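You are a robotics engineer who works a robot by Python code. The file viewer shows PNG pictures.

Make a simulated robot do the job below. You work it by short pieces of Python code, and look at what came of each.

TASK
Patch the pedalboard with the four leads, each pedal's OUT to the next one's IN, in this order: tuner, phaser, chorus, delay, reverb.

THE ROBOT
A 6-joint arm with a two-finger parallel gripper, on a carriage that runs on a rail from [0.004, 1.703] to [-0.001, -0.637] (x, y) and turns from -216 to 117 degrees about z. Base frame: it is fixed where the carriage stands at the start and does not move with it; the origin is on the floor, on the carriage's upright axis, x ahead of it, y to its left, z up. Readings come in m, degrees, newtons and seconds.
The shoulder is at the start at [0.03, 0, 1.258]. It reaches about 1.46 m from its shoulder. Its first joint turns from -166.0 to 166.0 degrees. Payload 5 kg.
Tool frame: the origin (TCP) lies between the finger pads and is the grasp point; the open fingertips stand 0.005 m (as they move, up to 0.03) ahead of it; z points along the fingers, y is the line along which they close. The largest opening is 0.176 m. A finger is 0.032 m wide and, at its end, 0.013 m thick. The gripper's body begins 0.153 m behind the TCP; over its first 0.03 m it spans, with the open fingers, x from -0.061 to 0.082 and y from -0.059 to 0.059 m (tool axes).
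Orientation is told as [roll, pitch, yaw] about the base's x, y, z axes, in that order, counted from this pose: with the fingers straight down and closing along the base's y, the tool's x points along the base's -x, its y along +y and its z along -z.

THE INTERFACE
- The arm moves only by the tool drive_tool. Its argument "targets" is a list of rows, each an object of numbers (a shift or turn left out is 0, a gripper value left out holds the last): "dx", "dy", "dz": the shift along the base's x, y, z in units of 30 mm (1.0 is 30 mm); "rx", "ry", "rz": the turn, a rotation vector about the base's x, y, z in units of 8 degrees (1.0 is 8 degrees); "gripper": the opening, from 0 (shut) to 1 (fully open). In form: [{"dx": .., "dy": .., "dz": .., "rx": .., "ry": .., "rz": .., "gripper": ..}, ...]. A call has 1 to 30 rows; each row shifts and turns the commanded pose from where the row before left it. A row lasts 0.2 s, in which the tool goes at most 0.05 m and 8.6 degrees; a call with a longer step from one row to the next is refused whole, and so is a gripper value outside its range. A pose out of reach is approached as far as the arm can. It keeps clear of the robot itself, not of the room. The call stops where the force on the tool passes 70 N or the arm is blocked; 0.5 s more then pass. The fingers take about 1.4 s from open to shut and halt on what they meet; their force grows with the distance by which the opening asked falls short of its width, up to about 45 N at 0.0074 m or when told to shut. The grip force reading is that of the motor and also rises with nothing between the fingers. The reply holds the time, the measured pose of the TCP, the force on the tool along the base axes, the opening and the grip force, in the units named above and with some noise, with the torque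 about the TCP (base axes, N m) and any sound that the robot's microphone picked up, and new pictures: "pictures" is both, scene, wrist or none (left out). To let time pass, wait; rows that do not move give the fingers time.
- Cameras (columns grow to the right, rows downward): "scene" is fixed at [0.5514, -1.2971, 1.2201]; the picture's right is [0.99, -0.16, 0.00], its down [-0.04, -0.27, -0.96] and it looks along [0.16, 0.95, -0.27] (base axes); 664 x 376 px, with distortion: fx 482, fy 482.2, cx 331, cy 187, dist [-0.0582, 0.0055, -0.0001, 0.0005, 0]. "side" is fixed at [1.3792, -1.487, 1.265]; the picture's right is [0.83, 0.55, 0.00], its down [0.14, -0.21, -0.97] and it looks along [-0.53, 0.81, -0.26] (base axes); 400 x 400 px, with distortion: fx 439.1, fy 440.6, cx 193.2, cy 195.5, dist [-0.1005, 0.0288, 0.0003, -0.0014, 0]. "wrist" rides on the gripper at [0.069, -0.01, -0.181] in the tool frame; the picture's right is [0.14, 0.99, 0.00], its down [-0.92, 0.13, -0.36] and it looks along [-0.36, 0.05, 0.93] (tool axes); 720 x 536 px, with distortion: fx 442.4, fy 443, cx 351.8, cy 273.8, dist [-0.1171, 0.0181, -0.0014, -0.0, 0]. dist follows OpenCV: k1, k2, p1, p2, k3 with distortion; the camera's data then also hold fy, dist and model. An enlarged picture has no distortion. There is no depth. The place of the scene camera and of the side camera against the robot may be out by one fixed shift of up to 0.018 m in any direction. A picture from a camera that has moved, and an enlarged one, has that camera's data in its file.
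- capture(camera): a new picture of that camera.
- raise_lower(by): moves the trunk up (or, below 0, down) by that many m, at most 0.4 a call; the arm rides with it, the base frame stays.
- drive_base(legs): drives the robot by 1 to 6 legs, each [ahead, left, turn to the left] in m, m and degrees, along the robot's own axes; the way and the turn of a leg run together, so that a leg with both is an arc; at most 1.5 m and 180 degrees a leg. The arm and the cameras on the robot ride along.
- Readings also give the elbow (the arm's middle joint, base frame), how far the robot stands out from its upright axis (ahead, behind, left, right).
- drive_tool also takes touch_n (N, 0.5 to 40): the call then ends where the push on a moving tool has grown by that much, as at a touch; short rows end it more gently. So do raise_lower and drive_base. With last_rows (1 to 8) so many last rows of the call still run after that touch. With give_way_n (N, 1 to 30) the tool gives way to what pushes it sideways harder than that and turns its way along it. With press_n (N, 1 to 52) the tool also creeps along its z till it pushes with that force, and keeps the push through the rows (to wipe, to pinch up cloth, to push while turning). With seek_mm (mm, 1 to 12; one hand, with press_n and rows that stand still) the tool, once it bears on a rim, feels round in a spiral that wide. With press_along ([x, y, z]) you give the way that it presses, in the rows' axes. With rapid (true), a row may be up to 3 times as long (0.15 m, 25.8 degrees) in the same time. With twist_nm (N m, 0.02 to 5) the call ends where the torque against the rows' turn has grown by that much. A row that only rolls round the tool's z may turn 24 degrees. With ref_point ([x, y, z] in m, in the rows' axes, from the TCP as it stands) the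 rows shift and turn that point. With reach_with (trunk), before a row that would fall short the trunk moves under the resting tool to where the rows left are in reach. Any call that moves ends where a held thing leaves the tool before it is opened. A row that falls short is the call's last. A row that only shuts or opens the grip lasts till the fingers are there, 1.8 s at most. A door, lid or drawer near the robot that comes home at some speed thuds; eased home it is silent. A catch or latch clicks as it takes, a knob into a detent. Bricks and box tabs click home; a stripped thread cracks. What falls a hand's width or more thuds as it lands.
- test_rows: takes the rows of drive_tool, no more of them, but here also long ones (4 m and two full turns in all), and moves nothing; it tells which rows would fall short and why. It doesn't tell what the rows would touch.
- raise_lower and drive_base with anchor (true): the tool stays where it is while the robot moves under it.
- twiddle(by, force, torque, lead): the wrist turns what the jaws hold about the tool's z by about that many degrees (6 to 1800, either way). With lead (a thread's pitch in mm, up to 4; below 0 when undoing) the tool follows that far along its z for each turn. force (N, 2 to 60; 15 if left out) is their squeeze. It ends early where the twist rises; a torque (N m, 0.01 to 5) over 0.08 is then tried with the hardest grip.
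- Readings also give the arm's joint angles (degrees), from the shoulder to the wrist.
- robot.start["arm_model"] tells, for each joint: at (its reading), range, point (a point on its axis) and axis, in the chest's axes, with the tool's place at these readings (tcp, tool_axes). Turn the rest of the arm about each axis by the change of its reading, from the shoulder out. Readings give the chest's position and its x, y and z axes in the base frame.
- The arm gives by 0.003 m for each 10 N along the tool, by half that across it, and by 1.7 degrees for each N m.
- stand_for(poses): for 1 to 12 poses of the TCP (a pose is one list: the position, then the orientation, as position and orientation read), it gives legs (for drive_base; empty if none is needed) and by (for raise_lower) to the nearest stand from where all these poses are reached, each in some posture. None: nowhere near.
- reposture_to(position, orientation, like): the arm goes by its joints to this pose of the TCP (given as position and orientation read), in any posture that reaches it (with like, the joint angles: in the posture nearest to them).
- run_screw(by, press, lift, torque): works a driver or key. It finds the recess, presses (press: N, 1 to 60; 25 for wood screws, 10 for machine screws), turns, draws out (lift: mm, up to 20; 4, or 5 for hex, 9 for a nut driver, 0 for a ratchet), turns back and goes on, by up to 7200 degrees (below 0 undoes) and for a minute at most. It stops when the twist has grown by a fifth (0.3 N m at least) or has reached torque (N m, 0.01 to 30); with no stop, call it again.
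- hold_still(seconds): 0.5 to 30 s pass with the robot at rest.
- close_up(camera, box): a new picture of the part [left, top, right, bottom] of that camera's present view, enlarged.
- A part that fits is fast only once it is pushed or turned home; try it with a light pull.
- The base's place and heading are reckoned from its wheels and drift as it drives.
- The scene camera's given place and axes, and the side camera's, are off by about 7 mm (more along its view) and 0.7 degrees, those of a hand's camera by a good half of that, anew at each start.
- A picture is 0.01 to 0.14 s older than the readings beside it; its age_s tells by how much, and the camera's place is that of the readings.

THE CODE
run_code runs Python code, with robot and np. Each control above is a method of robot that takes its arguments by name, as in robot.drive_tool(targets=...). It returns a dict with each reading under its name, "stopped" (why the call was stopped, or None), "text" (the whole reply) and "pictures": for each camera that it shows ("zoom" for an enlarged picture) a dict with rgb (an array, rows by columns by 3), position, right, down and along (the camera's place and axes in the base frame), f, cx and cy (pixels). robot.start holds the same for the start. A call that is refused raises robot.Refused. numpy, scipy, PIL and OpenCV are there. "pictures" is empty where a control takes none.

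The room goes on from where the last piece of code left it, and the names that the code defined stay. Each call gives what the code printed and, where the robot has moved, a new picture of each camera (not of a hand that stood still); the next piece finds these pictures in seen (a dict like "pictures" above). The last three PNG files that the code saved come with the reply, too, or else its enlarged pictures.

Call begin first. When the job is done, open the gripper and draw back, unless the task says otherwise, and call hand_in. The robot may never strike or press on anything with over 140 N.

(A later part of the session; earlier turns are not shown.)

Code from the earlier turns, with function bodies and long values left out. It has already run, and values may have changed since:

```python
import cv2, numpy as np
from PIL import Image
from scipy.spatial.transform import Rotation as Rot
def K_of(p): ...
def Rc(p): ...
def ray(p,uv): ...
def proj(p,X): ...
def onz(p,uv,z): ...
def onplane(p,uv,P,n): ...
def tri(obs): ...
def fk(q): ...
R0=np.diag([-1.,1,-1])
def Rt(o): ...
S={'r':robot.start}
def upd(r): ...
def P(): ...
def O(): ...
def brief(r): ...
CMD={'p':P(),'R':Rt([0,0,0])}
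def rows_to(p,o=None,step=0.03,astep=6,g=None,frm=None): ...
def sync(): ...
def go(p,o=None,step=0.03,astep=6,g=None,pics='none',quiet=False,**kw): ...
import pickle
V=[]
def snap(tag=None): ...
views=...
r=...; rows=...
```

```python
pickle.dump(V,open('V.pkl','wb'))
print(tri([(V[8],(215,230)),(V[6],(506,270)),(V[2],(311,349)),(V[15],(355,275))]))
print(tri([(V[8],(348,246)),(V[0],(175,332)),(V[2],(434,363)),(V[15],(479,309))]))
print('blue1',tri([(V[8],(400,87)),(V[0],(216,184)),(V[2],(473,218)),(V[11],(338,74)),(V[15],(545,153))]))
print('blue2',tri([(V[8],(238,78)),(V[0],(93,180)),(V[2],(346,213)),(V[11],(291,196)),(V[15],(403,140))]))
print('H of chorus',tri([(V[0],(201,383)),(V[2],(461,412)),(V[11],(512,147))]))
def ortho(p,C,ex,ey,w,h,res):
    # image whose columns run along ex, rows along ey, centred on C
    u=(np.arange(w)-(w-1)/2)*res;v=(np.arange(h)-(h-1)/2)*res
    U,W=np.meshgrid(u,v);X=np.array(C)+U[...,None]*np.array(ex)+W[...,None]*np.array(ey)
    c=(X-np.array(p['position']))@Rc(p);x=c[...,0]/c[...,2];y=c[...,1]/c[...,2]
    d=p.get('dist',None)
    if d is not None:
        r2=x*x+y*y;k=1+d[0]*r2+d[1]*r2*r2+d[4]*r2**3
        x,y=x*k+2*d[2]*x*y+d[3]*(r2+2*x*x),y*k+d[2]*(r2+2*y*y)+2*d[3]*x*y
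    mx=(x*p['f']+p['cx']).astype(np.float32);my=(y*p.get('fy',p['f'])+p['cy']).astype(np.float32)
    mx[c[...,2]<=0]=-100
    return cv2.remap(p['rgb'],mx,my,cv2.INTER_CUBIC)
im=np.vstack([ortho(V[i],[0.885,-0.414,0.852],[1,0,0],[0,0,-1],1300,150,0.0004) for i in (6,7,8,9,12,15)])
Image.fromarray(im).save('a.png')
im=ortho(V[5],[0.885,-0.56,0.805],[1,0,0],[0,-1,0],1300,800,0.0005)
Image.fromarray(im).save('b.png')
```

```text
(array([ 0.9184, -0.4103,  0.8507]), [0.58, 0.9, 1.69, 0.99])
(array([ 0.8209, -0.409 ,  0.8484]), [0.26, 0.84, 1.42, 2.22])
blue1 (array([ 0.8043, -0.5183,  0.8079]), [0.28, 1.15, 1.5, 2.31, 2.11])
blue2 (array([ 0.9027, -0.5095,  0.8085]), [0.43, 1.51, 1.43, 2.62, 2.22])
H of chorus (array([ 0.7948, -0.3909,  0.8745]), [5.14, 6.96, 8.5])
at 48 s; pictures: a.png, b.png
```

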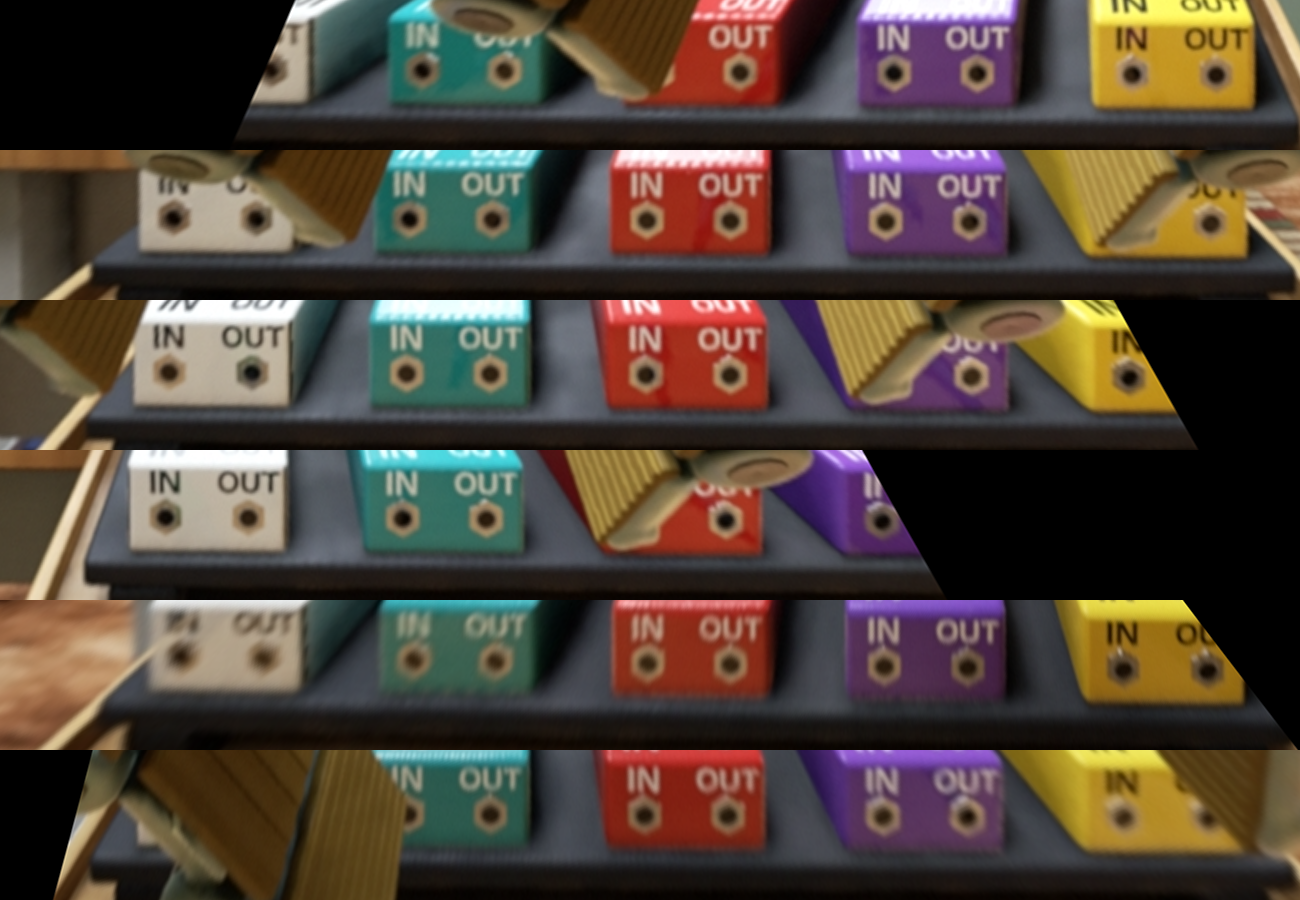

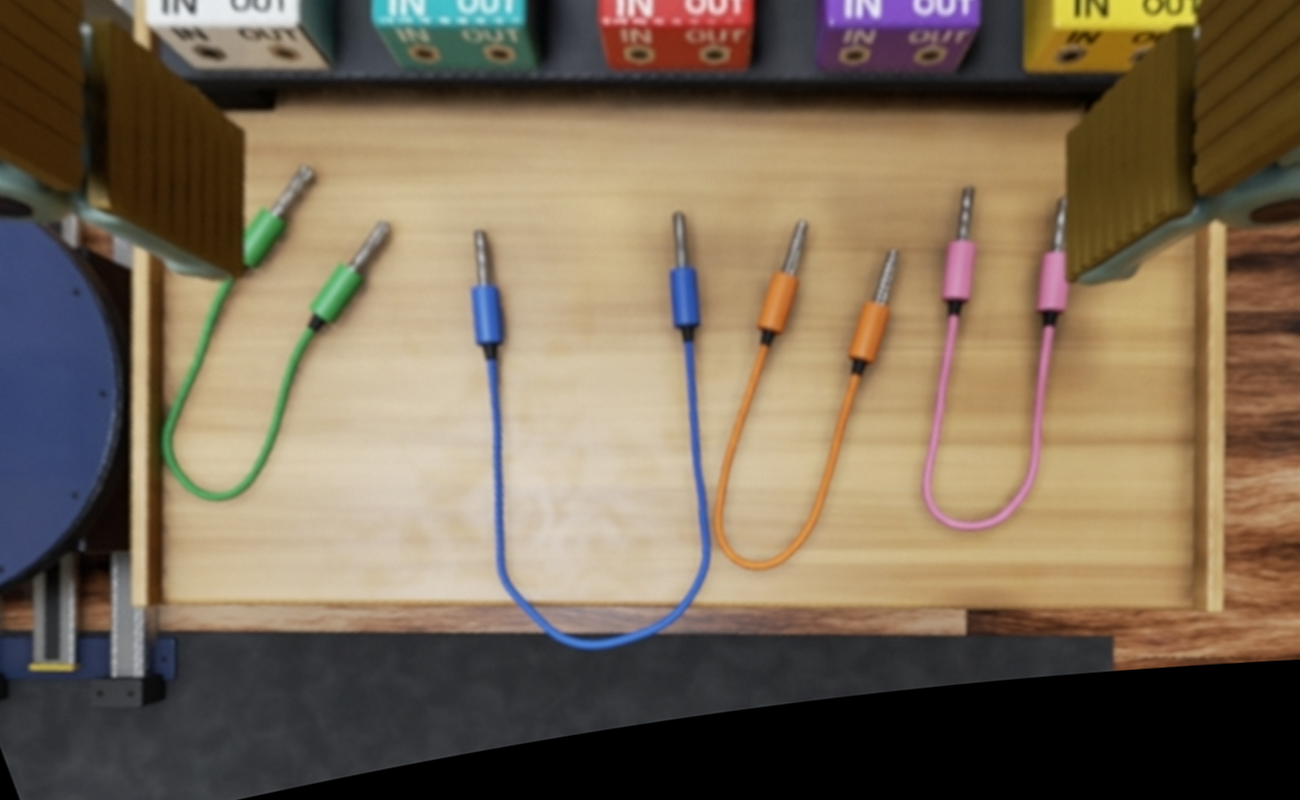

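```python
from scipy.optimize import least_squares
def corr(p,x):
    # apply mount correction x (shift in camera axes, rotvec in camera axes)
    q=dict(p);R=Rc(p);q['position']=np.array(p['position'])+R@x[:3];R2=R@Rot.from_rotvec(x[3:6]).as_matrix()
    q['right'],q['down'],q['along']=R2.T;return q
fmask=np.zeros((536,720),np.uint8)
cv2.fillPoly(fmask,[np.array([(0,240),(25,220),(160,203),(165,285),(110,325),(25,400),(45,490),(720,530),(720,536),(0,536)]),np.array([(522,325),(540,258),(575,262),(620,292),(720,360),(720,536),(630,536),(640,465),(565,385)])],255)
cv2.fillPoly(fmask,[np.array([(0,485),(720,525),(720,536),(0,536)])],255)
def vis(p,pts):
    uv=proj(p,pts)
    if (uv<4).any() or (uv[:,0]>715).any() or (uv[:,1]>531).any(): return False
    return not fmask[uv[:,1].astype(int),uv[:,0].astype(int)].any()
def gray(a): 
    return a[...,1].astype(np.float32)*0.6+a[...,0]*0.3+a[...,2]*0.1
def match(T,I):
    m=cv2.matchTemplate(I.astype(np.float32),T.astype(np.float32),cv2.TM_CCOEFF_NORMED);_,s,_,(x,y)=cv2.minMaxLoc(m)
    if x in(0,m.shape[1]-1) or y in (0,m.shape[0]-1): return 0,0,0
    dx=0.5*(m[y,x-1]-m[y,x+1])/(m[y,x-1]-2*m[y,x]+m[y,x+1]);dy=0.5*(m[y-1,x]-m[y+1,x])/(m[y-1,x]-2*m[y,x]+m[y+1,x])
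    return s,x+dx-(m.shape[1]-1)/2,y+dy-(m.shape[0]-1)/2
px=[0.708,0.804,0.901,0.997,1.094]
feats=[]
for k,x in enumerate(px):
    reft=[0,1,2,3,4][k]; reff=[9,8,7,6,6][k]
    for s in(-1,1):
        feats.append(dict(n=f'top{k}{s}',X=np.array([x+s*0.015,-0.392,0.879]),ex=[1,0,0],ey=[0,-1,0],ref=reft,w=70,h=70))
        feats.append(dict(n=f'jack{k}{s}',X=np.array([x+s*0.0168,-0.410,0.850]),ex=[1,0,0],ey=[0,0,-1],ref=reff,w=46,h=46))
        feats.append(dict(n=f'txt{k}{s}',X=np.array([x+s*0.016,-0.408,0.8645]),ex=[1,0,0],ey=[0,0,-1],ref=reff,w=64,h=34))
def collect(xc,marg=16):
    W=[corr(p,xc) for p in V];obs=[]
    for j,f in enumerate(feats):
        ex=np.array(f['ex'],float);ey=np.array(f['ey'],float);res=0.0004;n=np.cross(ex,ey)
        pr=W[f['ref']]
        if 'uv' not in f: f['uv']=proj(pr,f['X'])
        Xr=onplane(pr,f['uv'],f['X'],n)
        T=gray(ortho(pr,Xr,ex,ey,f['w'],f['h'],res))
        cs=[Xr+a*ex*f['w']*res/2+b*ey*f['h']*res/2 for a in(-1,0,1) for b in(-1,0,1)]
        for i,p in enumerate(W):
            v=Xr-p['position'];v/=np.linalg.norm(v)
            if abs(v@n)<0.4 or not vis(p,cs): continue
            s,dx,dy=match(T,gray(ortho(p,Xr,ex,ey,f['w']+2*marg,f['h']+2*marg,res)))
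            if s>0.8: obs.append((i,j,proj(p,Xr+dx*res*ex+dy*res*ey)))
    return obs
def ba(obs,xc):
    nf=len(feats);nv=len(V)
    def un(z): return z[:6],z[6:6+3*nf].reshape(-1,3),z[6+3*nf:].reshape(-1,6)
    byv=[[o for o in obs if o[0]==i] for i in range(nv)]
    X0=np.array([f['X'] for f in feats])
    def res(z):
        xc,X,dv=un(z);out=[]
        for i in range(nv):
            if not byv[i]: continue
            p=corr(corr(V[i],xc),dv[i]);out.append((proj(p,X[[o[1] for o in byv[i]]]).reshape(-1,2)-np.array([o[2] for o in byv[i]])).ravel()/0.25)
        out+= [xc[:3]/0.004,xc[3:]/0.007,(dv[:,:3]/0.0003).ravel(),(dv[:,3:]/0.001).ravel(),((X-X0)/0.05).ravel()]
        return np.concatenate(out)
    z=np.concatenate([xc,X0.ravel(),np.zeros(6*nv)])
    s=least_squares(res,z,x_scale=0.001,loss='soft_l1',max_nfev=30)
    xc,X,dv=un(s.x);r=res(s.x)[:2*len(obs)]*0.25
    C=np.linalg.inv(s.jac.T@s.jac)
    print('n',len(obs),'rms px',r.std(),'xc',xc[:3]*1000,np.degrees(xc[3:]),'sd',np.sqrt(np.diag(C))[:3]*1000,np.degrees(np.sqrt(np.diag(C))[3:6]),'dv',dv[:,:3].std()*1000,np.degrees(dv[:,3:].std()))
    for f,x in zip(feats,X): f['X']=x
    return xc,dv
xc=np.zeros(6)
for it in range(2):
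    obs=collect(xc,22 if it==0 else 10);xc,dv=ba(obs,xc)
for j,f in enumerate(feats): print(f['n'],f['X'],sum(o[1]==j for o in obs))
```

```text
n 255 rms px 0.08930852711597795 xc [ 0.5334 -0.0141 -2.9669] [ 0.0128  0.3116 -0.2031] sd [0.4307 0.418  0.5945] [0.0653 0.0635 0.0814] dv 0.2989070874975297 0.06423170248480482
n 250 rms px 0.08454081922585083 xc [ 0.5    -0.02   -2.9671] [ 0.0168  0.3184 -0.1984] sd [0.4345 0.4187 0.5939] [0.0654 0.0642 0.0822] dv 0.305870434090017 0.06441206462654983
top0-1 [ 0.6905 -0.3881  0.8742] 7
jack0-1 [ 0.6881 -0.413   0.8504] 8
txt0-1 [ 0.6892 -0.4125  0.866 ] 7
top01 [ 0.7213 -0.388   0.8742] 11
jack01 [ 0.7219 -0.4127  0.8502] 7
txt01 [ 0.7212 -0.4124  0.866 ] 8
top1-1 [ 0.7864 -0.3872  0.8742] 11
jack1-1 [ 0.7845 -0.4129  0.8526] 11
txt1-1 [ 0.7854 -0.4124  0.8687] 9
top11 [ 0.8173 -0.3871  0.8742] 13
jack11 [ 0.8179 -0.4129  0.8527] 11
txt11 [ 0.8172 -0.4124  0.8685] 11
top2-1 [ 0.8816 -0.3882  0.8742] 11
jack2-1 [ 0.8822 -0.413   0.8514] 10
txt2-1 [ 0.8832 -0.4126  0.8673] 10
top21 [ 0.9125 -0.388   0.8742] 14
jack21 [ 0.9157 -0.4131  0.8516] 12
txt21 [ 0.9151 -0.4127  0.8672] 12
top3-1 [ 0.9796 -0.3879  0.8743] 9
jack3-1 [ 0.9764 -0.4131  0.8525] 8
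txt3-1 [ 0.9778 -0.4124  0.8685] 7
top31 [ 1.0104 -0.3878  0.8743] 8
jack31 [ 1.0101 -0.4132  0.8527] 8
txt31 [ 1.0097 -0.4128  0.8684] 4
top4-1 [ 1.0764 -0.3899  0.8744] 5
jack4-1 [ 1.0733 -0.4134  0.8532] 5
txt4-1 [ 1.0741 -0.4132  0.869 ] 4
top41 [ 1.1071 -0.3898  0.8744] 5
jack41 [ 1.1068 -0.4134  0.8534] 2
txt41 [ 1.1056 -0.4132  0.8691] 2
at 48 s; pictures: none, as the robot has not moved
```

```python
XC=xc.copy()
W=[corr(corr(p,XC),dv[i]) for i,p in enumerate(V)]
names=['tunI','tunO','choI','choO','phaI','phaO','revI','revO','delI','delO']
jf=[f for f in feats if f['n'].startswith('jack')]
J={}
tiles=[]
for n,f in zip(names,jf):
    ob=[];ims=[]
    for i in (6,7,8,9,10,12,14,15):
        p=W[i];C=f['X']
        if not vis(p,[C+[a*0.008,0,b*0.008] for a in(-1,1) for b in(-1,1)]): continue
        o=ortho(p,C,[1,0,0],[0,0,-1],120,120,0.0002);ims.append(o.astype(float))
        g=o.max(2).astype(float);g=cv2.GaussianBlur(g,(0,0),2)
        yy,xx=np.mgrid[:120,:120];c=np.array([59.5,59.5])
        for _ in range(6):
            m=(xx-c[0])**2+(yy-c[1])**2<22**2
            th=(g[m].min()+np.percentile(g[m],85))/2;w=np.clip(th-g,0,None)*m
            c=np.array([(w*xx).sum(),(w*yy).sum()])/w.sum()
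        ob.append(C+np.array([(c[0]-59.5)*0.0002,0,-(c[1]-59.5)*0.0002]))
    ob=np.array(ob);J[n]=ob.mean(0);print(n,J[n],ob.std(0)*1000,len(ob))
    t=np.mean(ims,0).astype(np.uint8);t=cv2.resize(t,None,fx=2,fy=2);c=(J[n]-f['X'])/0.0001
    cv2.circle(t,(int(119.5+c[0]),int(119.5-c[2])),32,(0,255,0),1);tiles.append(t)
Image.fromarray(np.vstack([np.hstack(tiles[:5]),np.hstack(tiles[5:])])).save('a.png')
def barrel_mask(rgb,col):
    h=cv2.cvtColor(rgb,cv2.COLOR_RGB2HSV).astype(int);H,Sa,Va=h[...,0],h[...,1],h[...,2]
    if col=='green': return (H>45)&(H<85)&(Sa>60)&(Va>40)
    if col=='blue': return (H>100)&(H<122)&(Sa>80)&(Va>50)
    if col=='orange': return (H>5)&(H<16)&(Sa>140)&(Va>90)
    if col=='pink': return ((H>150)|(H<2))&(Sa>40)&(Va>80)
def barrel(p,C,col,z=None):
    C=np.array(C,float);o=ortho(p,C,[1,0,0],[0,-1,0],240,240,0.00025)
    m=barrel_mask(o,col).astype(np.uint8);m=cv2.morphologyEx(m,cv2.MORPH_CLOSE,np.ones((7,7)));m=cv2.morphologyEx(m,cv2.MORPH_OPEN,cv2.getStructuringElement(cv2.MORPH_ELLIPSE,(27,27)))
    n,l,st,ce=cv2.connectedComponentsWithStats(m)
    if n<2: return None
    k=1+np.argmin(np.linalg.norm(ce[1:]-119.5,axis=1));c=ce[k]
    return proj(p,C+np.array([c[0]-119.5,-(c[1]-119.5),0])*0.00025),st[k,4]
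PL={'g1':('green',(0.691,-0.479)),'g2':('green',(0.728,-0.506)),'b1':('blue',(0.803,-0.517)),'b2':('blue',(0.902,-0.508)),'o1':('orange',(0.949,-0.511)),'o2':('orange',(0.995,-0.526)),'p1':('pink',(1.039,-0.495)),'p2':('pink',(1.087,-0.5))}
BC={}
for n,(col,xy) in PL.items():
    C=np.array([*xy,0.807]);ob=[]
    for p in W:
        if not vis(p,[C+[a*0.018,b*0.02,0] for a in(-1,1) for b in(-1,1)]): continue
        b=barrel(p,C,col)
        if b: ob.append((p,b[0]))
    X,e=tri(ob);BC[n]=X;print(n,X,e)
Image.fromarray(ortho(W[0],[0.73,-0.50,0.807],[1,0,0],[0,-1,0],1000,700,0.0002)).save('b.png')
```

```text
tunI [ 0.6875 -0.413   0.8524] [0.1859 0.     0.2609] 6
tunO [ 0.7214 -0.4127  0.8519] [0.0608 0.     0.1507] 5
choI [ 0.7843 -0.4129  0.8521] [0.1225 0.     0.0934] 7
choO [ 0.8182 -0.4129  0.852 ] [0.0959 0.     0.0799] 7
phaI [ 0.8811 -0.413   0.8521] [0.107  0.     0.0438] 6
phaO [ 0.915  -0.4131  0.8521] [0.0399 0.     0.0606] 7
revI [ 0.9779 -0.4131  0.8521] [0.0663 0.     0.0595] 5
revO [ 1.0121 -0.4132  0.8522] [0.1247 0.     0.1238] 5
delI [ 1.0748 -0.4134  0.8524] [0.1539 0.     0.192 ] 4
delO [ 1.1084 -0.4134  0.8521] [0.0374 0.     0.1531] 2
g1 [ 0.6882 -0.4816  0.8096] [0.6, 0.22, 0.64, 0.42, 0.32, 0.78, 0.62, 0.48, 0.46]
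g2 [ 0.727  -0.5089  0.8096] [0.82, 0.26, 0.61, 0.41, 0.39, 0.43, 0.93, 0.74, 0.69, 0.37, 0.45, 0.23]
b1 [ 0.8022 -0.5193  0.809 ] [0.67, 0.42, 0.36, 0.71, 0.52, 0.37, 1.11, 1.19, 1.51, 0.48, 1.34, 0.44, 1.02, 0.42, 0.5]
b2 [ 0.901  -0.51    0.8092] [0.47, 0.41, 0.77, 0.25, 1.44, 1.02, 0.97, 1.14, 0.73, 1.46, 0.36, 0.96, 0.33, 0.5]
o1 [ 0.9492 -0.5117  0.8032] [0.55, 1.14, 1.4, 0.85, 1.91, 7.66, 3.2, 1.66, 0.11, 2.22, 1.39]
o2 [ 0.9953 -0.527   0.8037] [0.98, 1.86, 0.85, 1.25, 3.92, 6.32, 1.03, 1.63, 1.67]
p1 [ 1.0379 -0.4962  0.8094] [0.21, 0.5, 0.2, 1.02, 0.56, 1.03, 0.48]
p2 [ 1.0853 -0.5018  0.8097] [0.25, 0.57, 0.9, 0.8, 1.09, 0.56]
at 48 s; pictures: a.png, b.png
```

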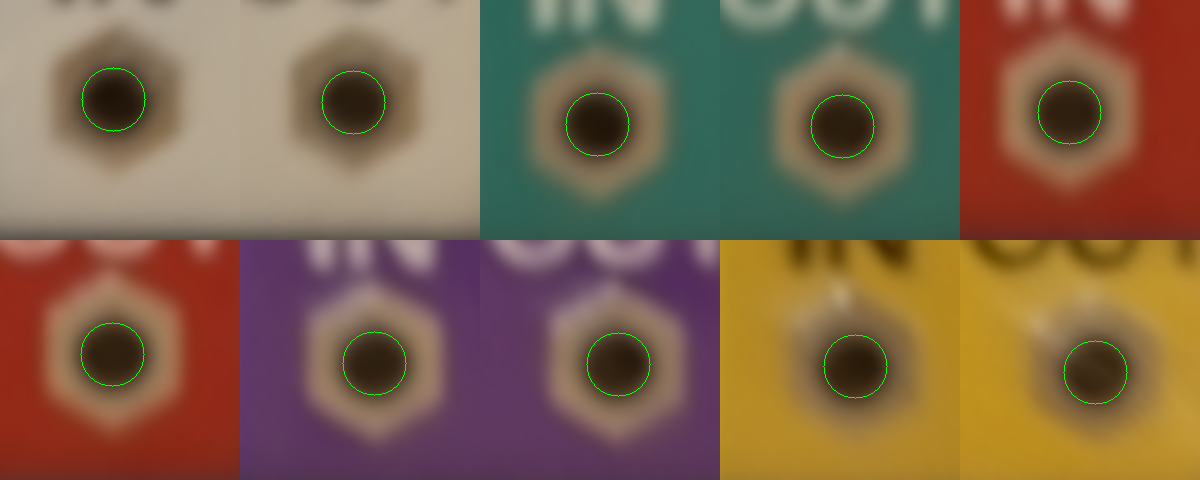

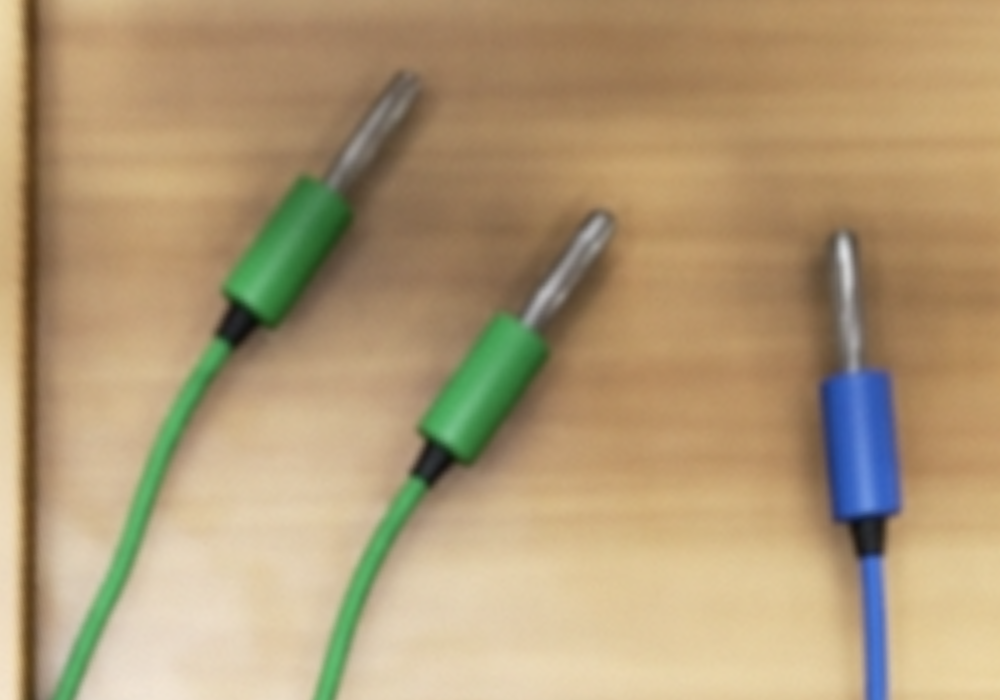

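```python
def grip(w,n=1,quiet=False):
    r=upd(robot.drive_tool(targets=[dict(gripper=float(np.clip(w/0.176,0,1)))]*n,pictures='none'))
    if not quiet: brief(r)
    return r
go([0.853,-0.56,0.97],[0,0,90])
grip(0.013,2)
go([0.853,-0.56,0.85],[0,0,90],step=0.02)
r=go([0.853,-0.56,0.82],[0,0,90],step=0.001,touch_n=3)
print(r['text'])
r=upd(robot.hold_still(seconds=0.5));brief(r)
z1=robot.close_up(camera='scene',box=[385,250,465,330])
z2=robot.close_up(camera='wrist',box=[230,150,470,400])
```

```text
pos [0.8523, -0.5595, 0.9675] ori [0.3, -0.4, 89.9] F [-0.1, -0.8, -0.6] T [0.05, 0.06, 0.0] w 0.1761 gf 0.1 stop None {}
pos [0.8522, -0.5592, 0.9675] ori [0.4, -0.1, 89.9] F [0.3, 0.3, 0.1] T [0.01, -0.03, 0.0] w 0.0125 gf 0.0 stop None {}
pos [0.8537, -0.561, 0.8477] ori [0.4, -0.1, 90.0] F [-0.4, 0.2, 0.8] T [-0.03, -0.06, 0.03] w 0.0125 gf 0.0 stop None {}
pos [0.8527, -0.5605, 0.8278] ori [0.4, -0.1, 90.0] F [0.1, -0.1, 0.6] T [-0.03, 0.01, 0.03] w 0.0125 gf 0.0 stop stopped in row 24: the force on the tool changed by as much as was asked; the commanded pose now lies on the row's line, as far along as the tool got {}
t: 58.6
position: [0.8527, -0.5605, 0.8278]
orientation: [0.4, -0.1, 90.0]
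contact_force: [0.1, -0.1, 0.6]
torque: [-0.03, 0.01, 0.03]
gripper_width: 0.0125
gripper_force: 0.0
joint angles: [6.1, 58.4, 0.0, 94.5, 0.2, 27.3, -96.4]
elbow: [0.6022, -0.5335, 1.5605]
joints allow a turn about the tool's z of: [270.0, -70.0]
trunk travel left (down, up): [-0.225, 0.125]
robot x, y, heading: [-0.004, -0.4708, 0.1]
stands out: [0.917, 0.247, 2.403, 0.397]
chest position: [-0.0006, -0.4703, 1.2585]
chest axes: [[1.0, -0.0022, 0.0], [0.0022, 1.0, 0.0], [0.0, 0.0, 1.0]]
stopped in row 24: the force on the tool changed by as much as was asked; the commanded pose now lies on the row's line, as far along as the tool got
pos [0.8527, -0.5605, 0.8278] ori [0.4, -0.1, 90.0] F [-0.4, -0.3, 0.5] T [0.02, -0.01, 0.0] w 0.0125 gf 0.0 stop None {}
at 59 s; pictures: scene, wrist, side, 098_zoom.png, 099_zoom.png
```

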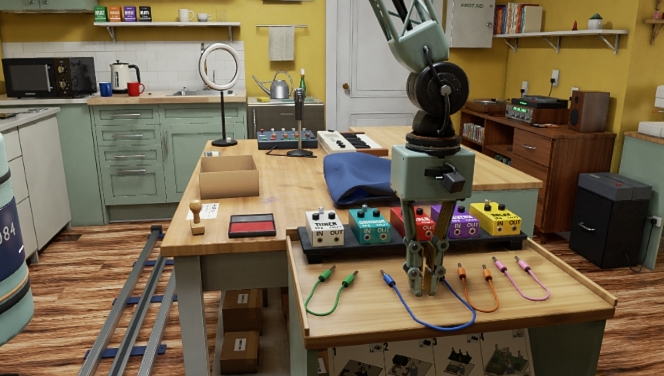

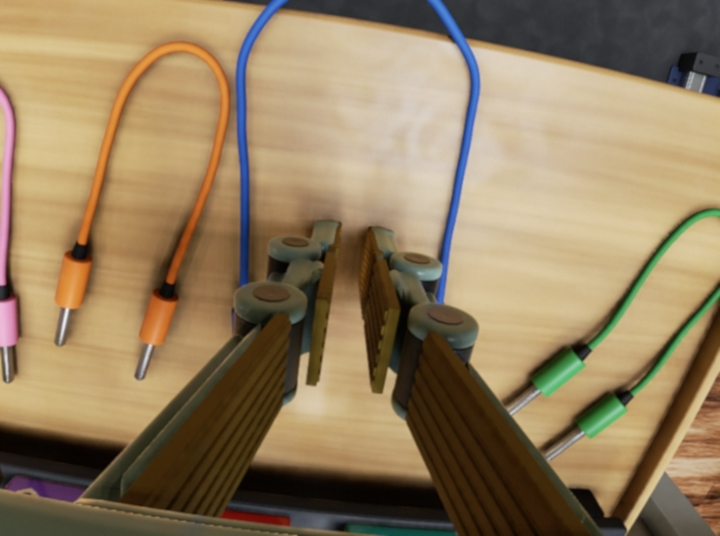

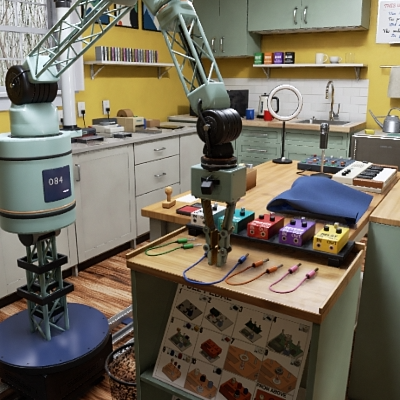

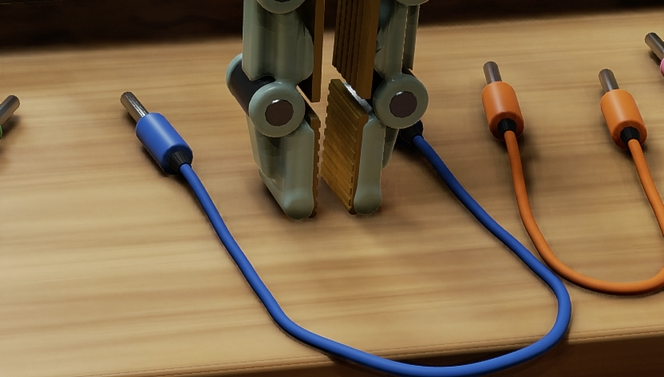

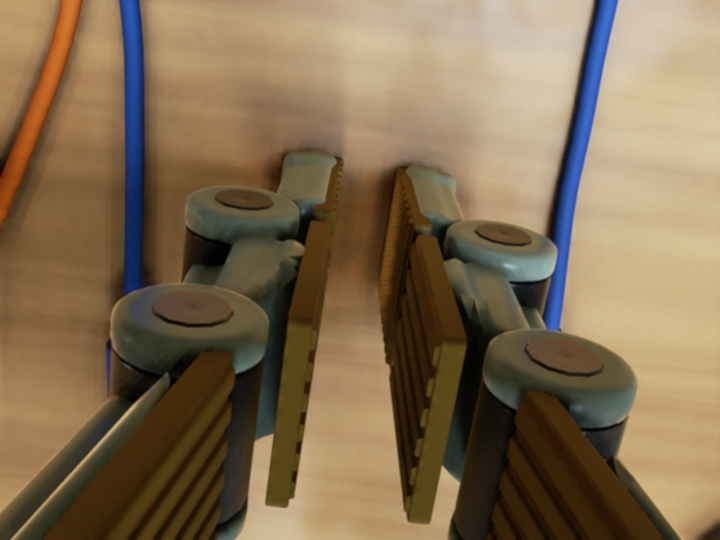

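```python
def rel(d=(0,0,0),rv=(0,0,0),n=1,tail=0,quiet=True,g=None,**kw):
    d=np.array(d,float);rv=np.array(rv,float)
    row=dict(dx=d[0]/n/0.03,dy=d[1]/n/0.03,dz=d[2]/n/0.03,rx=rv[0]/n/8,ry=rv[1]/n/8,rz=rv[2]/n/8);row={k:float(v) for k,v in row.items()}
    if g is not None: row['gripper']=float(g)
    r=upd(robot.drive_tool(targets=[dict(row) for _ in range(n)]+[dict(dx=0.0)]*tail,pictures='none',**kw))
    if r['stopped']: sync()
    else: CMD['p']=CMD['p']+d;CMD['R']=Rot.from_rotvec(rv,degrees=True).as_matrix()@CMD['R']
    if not quiet: brief(r)
    return r
def fine(p,o,it=4,tp=0.0003,ta=0.25,quiet=False):
    Rb=Rt(o) if np.shape(o)==(3,) else o
    for k in range(it):
        d=np.array(p)-P();rv=Rot.from_matrix(Rb@Rt(O()).T).as_rotvec(degrees=True)
        if np.abs(d).max()<=tp and np.abs(rv).max()<=ta: break
        assert np.linalg.norm(d)<0.01 and np.linalg.norm(rv)<4,(d,rv)
        r=rel(d*0.9,rv*0.7,n=1,tail=2)
        if r['stopped']: break
    CMD['p']=np.array(p,float);CMD['R']=Rb
    if not quiet: print('fine',k,'err mm',(P()-p)*1000,'ori',O(),'F',S['r']['contact_force'])
def wz(box=None):
    r=robot.close_up(camera='wrist',box=box) if box else robot.capture(camera='wrist')
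    p=corr(r['pictures']['zoom' if box else 'wrist'],XC);p['tcp']=P();p['ori']=O();return p
def cw(p): return corr(p,XC)
def zoom_at(cam,X,half):
    p0=cw(robot.capture(camera='wrist')['pictures']['wrist']) if cam=='wrist' else robot.start['pictures'][cam]
    uv=proj(p0,X);H,Wd=p0['rgb'].shape[:2];hx=half;hy=half*H/Wd
    u=np.clip(uv[0],hx,Wd-hx);v=np.clip(uv[1],hy,H-hy)
    z=robot.close_up(camera=cam,box=[int(u-hx),int(v-hy),int(u+hx),int(v+hy)])['pictures']['zoom']
    return cw(z) if cam=='wrist' else z
ZP=0.8092
def plug_img(p,C,ang,res=0.0001,w=500,h=900):
    # plug points up in the picture
    a=np.radians(ang);d=np.array([np.cos(a),np.sin(a),0]);e=np.array([np.sin(a),-np.cos(a),0])
    return ortho(p,C,e,-d,w,h,res),d,e
def draw_plug(o,res=0.0001):
    o=o.copy();h,w=o.shape[:2];cx,cy=(w-1)/2,(h-1)/2
    f=lambda a,b:(int(round(cx+a/res)),int(round(cy-b/res)))
    cv2.rectangle(o,f(-0.00675,0.014),f(0.00675,-0.014),(255,0,0),1);cv2.rectangle(o,f(-0.0032,0.043),f(0.0032,0.014),(255,0,0),1)
    return o
rel((0,0,0.03),n=2);sync();CMD['R']=Rt([0,0,90])
go([0.80,-0.52,0.90],[0,0,80]);grip(0.06)
go([0.6836,-0.488,0.875],[0,0,55])
fine([0.6836,-0.488,0.875],[0,0,55])
z=zoom_at('wrist',BC['g1'],110)
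o,d,e=plug_img(z,[*BC['g1'][:2],ZP],55,h=1000)
Image.fromarray(draw_plug(o)).save('a.png')
```

```text
pos [0.7984, -0.5201, 0.9013] ori [-0.5, 0.1, 80.1] F [1.2, -0.1, 0.2] T [0.02, 0.02, 0.0] w 0.0125 gf 0.2 stop None {}
pos [0.7984, -0.5205, 0.9015] ori [0.2, 0.1, 79.9] F [-0.1, 0.0, 0.4] T [-0.01, 0.06, 0.0] w 0.0604 gf 0.3 stop None {}
pos [0.6811, -0.4891, 0.8758] ori [-0.4, -0.4, 54.7] F [-0.8, 0.4, 0.9] T [0.05, 0.0, -0.05] w 0.0604 gf 0.0 stop None {}
fine 3 err mm [ 0.8 -0.2 -0.9] ori [-0.2  0.1 55.2] F [0.0, 0.4, -1.3]
at 66 s; pictures: scene, wrist, side, a.png
```

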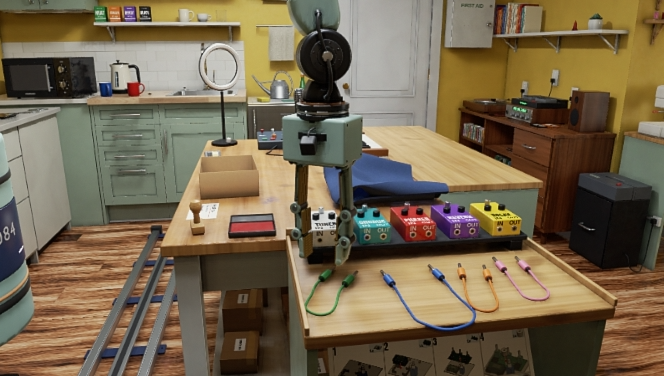

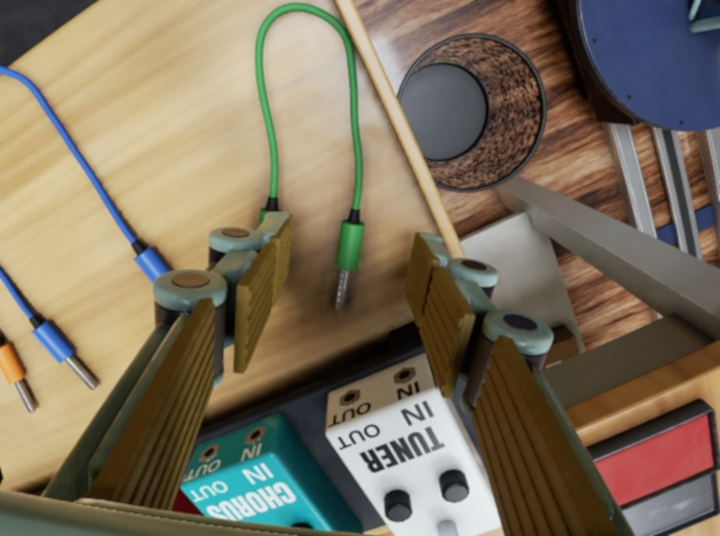

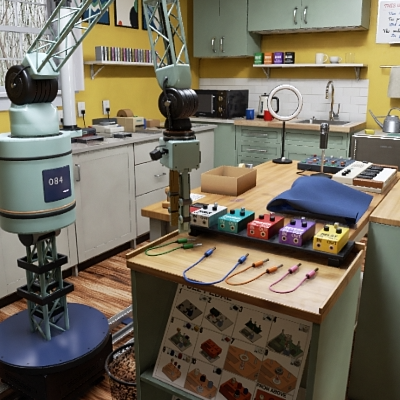

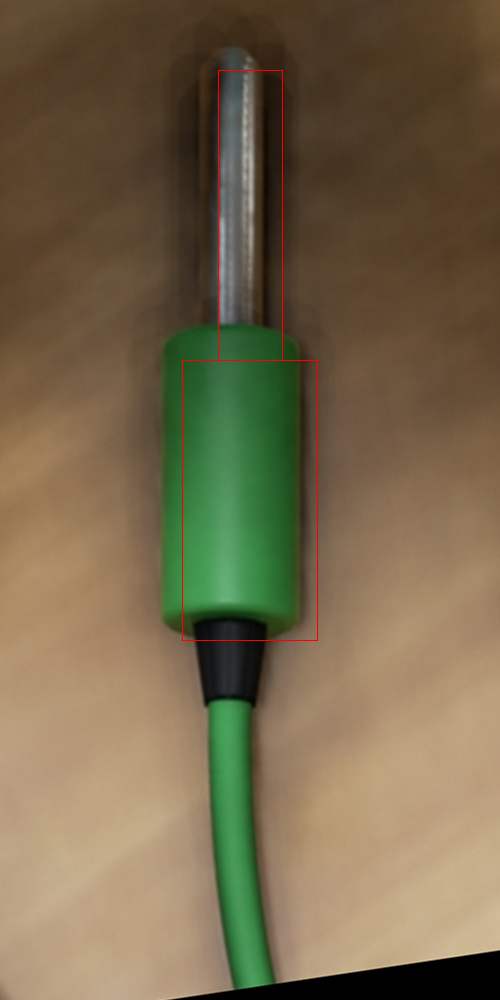

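```python
def featcheck(p,show=True):
    out=[]
    for j,f in enumerate(feats):
        ex=np.array(f['ex'],float);ey=np.array(f['ey'],float);res=0.0004;n=np.cross(ex,ey);pr=W[f['ref']]
        Xr=f['X'];T=gray(ortho(pr,Xr,ex,ey,f['w'],f['h'],res))
        uv=proj(p,Xr)
        if not(15<uv[0]<p['rgb'].shape[1]-15 and 15<uv[1]<p['rgb'].shape[0]-15): continue
        s,dx,dy=match(T,gray(ortho(p,Xr,ex,ey,f['w']+40,f['h']+40,res)))
        if s>0.8:
            out.append((j,proj(p,Xr+dx*res*ex+dy*res*ey)))
            if show: print(f['n'],round(s,2),(dx*ex+dy*ey)*res*1000,out[-1][1]-uv)
    return out
p=snap();pc=cw(p);print(P(),O())
featcheck(pc)
print(barrel(pc,[*BC['g1'][:2],ZP],'green'),proj(pc,[*BC['g1'][:2],ZP]))
print(p['position'],z['position'],pc['position'])
q=S['r']['joint angles'];pf,Rf=fk(q);Ch=np.array(S['r']['chest axes']).T;print(Ch@pf+S['r']['chest position'],Rot.from_matrix(Ch@Rf@R0).as_euler('xyz',degrees=True))
```

```text
[ 0.6845 -0.4882  0.8742] [-0.2  0.1 55.2]
top0-1 0.96 [0.2217 1.6231 0.    ] [0.7878 2.2618]
jack0-1 0.98 [-0.5904 -0.      2.5387] [1.4456 2.1676]
txt0-1 0.99 [-0.3369 -0.      2.3156] [1.0509 2.4042]
top01 0.97 [0.1739 1.6268 0.    ] [1.0039 2.1271]
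jack01 0.97 [-0.7904 -0.      2.2279] [1.2087 1.8686]
txt01 0.97 [-0.7034 -0.      2.2495] [1.1464 2.221 ]
top1-1 0.97 [0.1931 1.5174 0.    ] [1.089  1.7977]
jack1-1 0.89 [-1.295  -0.      2.4099] [1.0378 2.0447]
txt1-1 0.89 [-1.4084 -0.      2.9835] [0.9929 3.027 ]
jack11 0.86 [-1.9727 -0.      2.6349] [1.388  2.0609]
txt11 0.83 [-1.68   -0.      2.4939] [1.0644 2.3419]
(array([349.203 , 246.2452]), np.int32(6002)) [347.0101 241.9874]
[ 0.6521 -0.5473  1.0556] [ 0.651  -0.548   1.0583] [ 0.6511 -0.548   1.0584]
[ 0.6844 -0.4874  0.8757] [-0.3381  0.1433 55.2507]
at 67 s; pictures: scene, wrist, side
```

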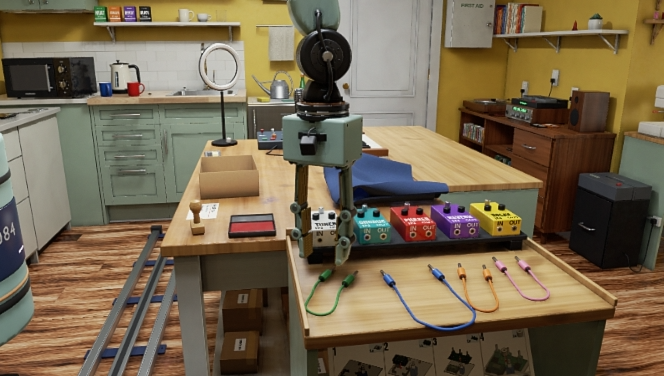

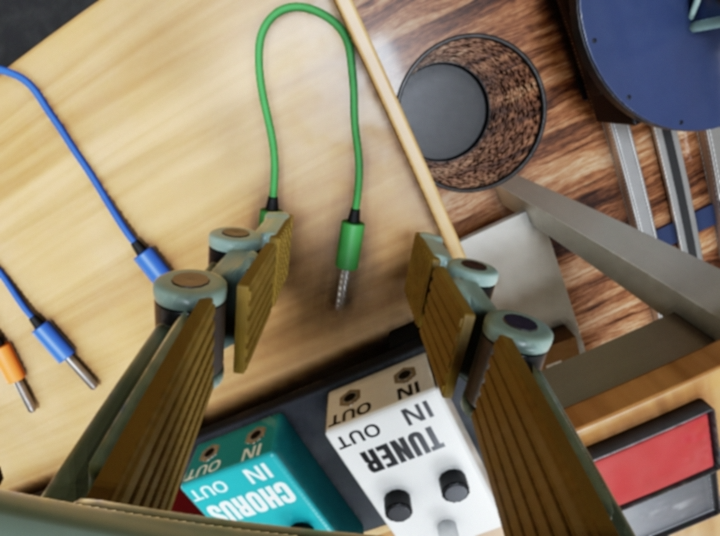

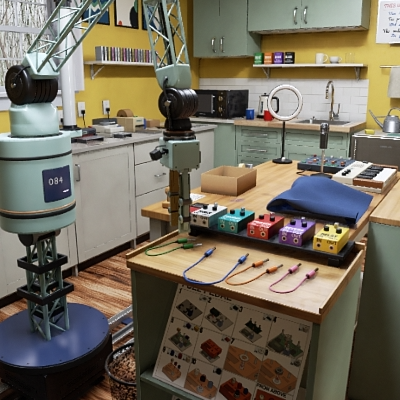

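```python
def plug_fit(p,C,ang,col,zp=None,save=None):
    C=np.array([C[0],C[1],ZP if zp is None else zp])
    for it in range(3):
        o,d,e=plug_img(p,C,ang,res=0.0001,w=500,h=1000)
        m=barrel_mask(cv2.GaussianBlur(o,(0,0),1.5),col).astype(np.uint8);m=cv2.morphologyEx(m,cv2.MORPH_CLOSE,np.ones((15,15)));m=cv2.morphologyEx(m,cv2.MORPH_OPEN,cv2.getStructuringElement(cv2.MORPH_ELLIPSE,(61,61)))
        n,l,st,ce=cv2.connectedComponentsWithStats(m);k=1+np.argmin(np.linalg.norm(ce[1:]-[249.5,499.5],axis=1))
        yy,xx=np.nonzero(l==k);c=np.array([xx.mean(),yy.mean()]);w_,v=np.linalg.eigh(np.cov(xx,yy));a=v[:,1]*(-1 if v[1,1]>0 else 1)
        C=C+e*(c[0]-249.5)*0.0001-d*(c[1]-499.5)*0.0001;ang=ang-np.degrees(np.arctan2(a[0],-a[1]))
    o,d,e=plug_img(p,C,ang,res=0.0001,w=500,h=1000)
    if save: Image.fromarray(draw_plug(o)).save(save)
    print('plug',C,round(ang,1),'size',np.sqrt(12*w_)*0.1)
    return C,ang
BACK=0.008
def grasp_pose(C,ang,z):
    a=np.radians(ang);return np.array([C[0]-BACK*np.cos(a),C[1]-BACK*np.sin(a),z]),[0,0,ang]
C,ang=plug_fit(z,BC['g1'],55,'green')
grip(0.028)
p,o=grasp_pose(C,ang,0.848);go(p,o,step=0.01)
z=zoom_at('wrist',C,110);C,ang=plug_fit(z,C,ang,'green',save='a.png')
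p,o=grasp_pose(C,ang,0.848);fine(p,o)
p,o=grasp_pose(C,ang,0.8295);go(p,o,step=0.003,touch_n=4)
z=zoom_at('wrist',C,110);C2,ang2=plug_fit(z,C,ang,'green',save='b.png')
print('in tool',Rt(O()).T@(C2-P()))
```

```text
plug [ 0.6881 -0.4783  0.8092] 54.9 size [13.0558 28.7036]
pos [0.6844, -0.4882, 0.8742] ori [-0.2, 0.1, 55.2] F [-0.1, 0.2, 0.5] T [-0.01, 0.01, 0.0] w 0.0284 gf 0.2 stop None {}
pos [0.6829, -0.4848, 0.8496] ori [-0.2, 0.2, 55.2] F [1.3, -1.1, -0.2] T [0.04, -0.06, 0.0] w 0.0284 gf 0.0 stop None {}
plug [ 0.6869 -0.48    0.8092] 54.7 size [12.9894 28.6598]
fine 3 err mm [-0.2351  0.4707 -0.3   ] ori [ 0.   0.1 54.6] F [0.1, -0.5, 0.5]
pos [0.6833, -0.4872, 0.8294] ori [0.0, 0.1, 54.6] F [-0.4, 0.3, -0.1] T [0.01, 0.02, 0.02] w 0.0284 gf 0.0 stop None {}
plug [ 0.6878 -0.4798  0.8092] 54.4 size [12.8104 28.6268]
in tool [-0.0087  0.0006  0.0202]
at 73 s; pictures: scene, wrist, side, a.png, b.png
```

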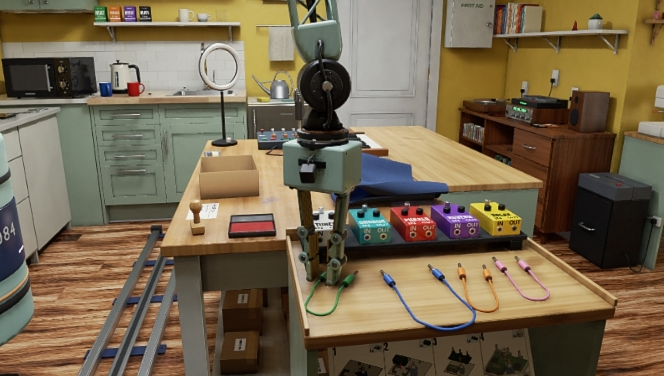

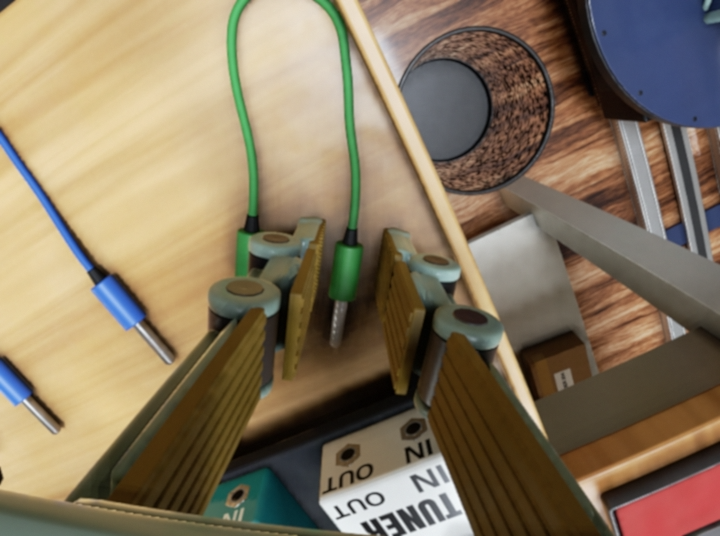

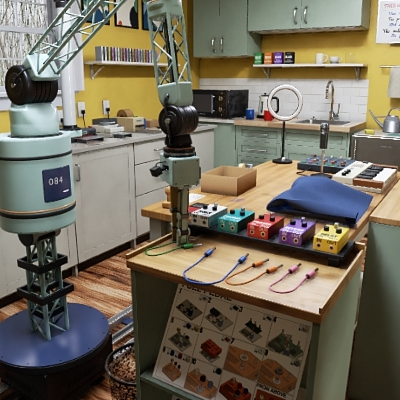

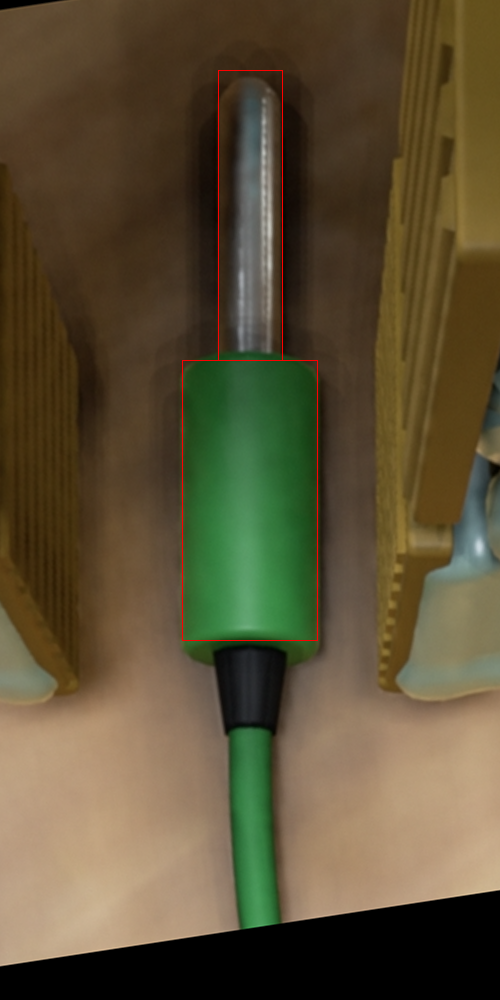

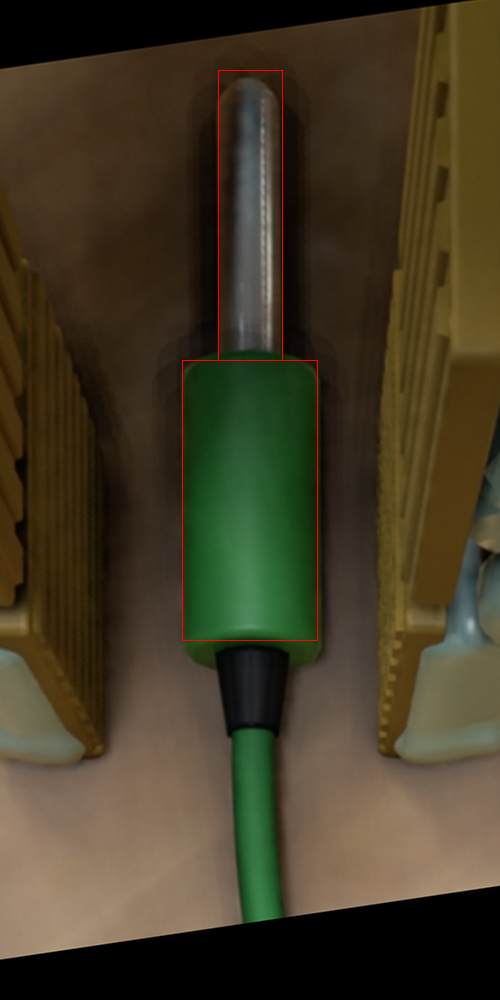

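```python
BACK=0.0065
p,o=grasp_pose(C2,ang2,0.8287);rel(p-P(),tail=2,touch_n=4,quiet=False)
print('in tool',Rt(O()).T@(C2-P()))
grip(0.016);r=grip(0.0,2);print(r['text'])
z=zoom_at('wrist',C2,110);C3,ang3=plug_fit(z,C2,ang2,'green',save='a.png')
print('in tool',Rt(O()).T@(C3-P()))
sync();rel((0,0,0.03),n=6,tail=2,quiet=False)
zs1=zoom_at('scene',P()-[0,0,0.02],50);zs2=zoom_at('side',P()-[0,0,0.02],34)
Image.fromarray(zs1['rgb']).save('b.png');Image.fromarray(zs2['rgb']).save('c.png')
```

```text
pos [0.6827, -0.4845, 0.8291] ori [0.0, 0.1, 54.6] F [0.3, 0.8, 0.2] T [0.06, -0.02, 0.0] w 0.0284 gf 0.0 stop stopped in row 3: the force on the tool changed by as much as was asked; the commanded pose now lies on the row's line, as far along as the tool got {}
in tool [-0.0068 -0.0014  0.0199]
pos [0.6827, -0.4845, 0.8291] ori [0.0, 0.1, 54.6] F [0.6, -0.6, -0.6] T [0.0, 0.03, -0.01] w 0.0152 gf 0.0 stop None {}
pos [0.6828, -0.4845, 0.8291] ori [0.0, 0.1, 54.6] F [-0.2, 1.0, 0.8] T [-0.03, 0.0, -0.04] w 0.0134 gf 44.0 stop None {}
t: 75.9
position: [0.6828, -0.4845, 0.8291]
orientation: [0.0, 0.1, 54.6]
contact_force: [-0.2, 1.0, 0.8]
mean force: [0.18, 0.32, 0.03]
torque: [-0.03, 0.0, -0.04]
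gripper_width: 0.0134
gripper_force: 44.0
joint angles: [1.0, 52.2, 0.0, 119.4, -0.4, 8.5, -55.4]
elbow: [0.5708, -0.4804, 1.6222]
joints allow a turn about the tool's z of: [230.0, -120.0]
trunk travel left (down, up): [-0.225, 0.125]
robot x, y, heading: [-0.004, -0.4708, 0.1]
stands out: [0.755, 0.247, 2.403, 0.397]
chest position: [-0.0006, -0.4703, 1.2585]
chest axes: [[1.0, -0.0022, 0.0], [0.0022, 1.0, 0.0], [0.0, 0.0, 1.0]]
plug [ 0.6853 -0.4778  0.8092] 53.1 size [ 9.7627 28.959 ]
in tool [-0.0069  0.0018  0.0199]
pos [0.6837, -0.4833, 0.8592] ori [0.0, 0.1, 54.6] F [0.6, 0.2, -0.2] T [-0.03, -0.04, -0.01] w 0.0134 gf 44.5 stop None {}
at 78 s; pictures: scene, wrist, side, a.png, b.png, c.png
```

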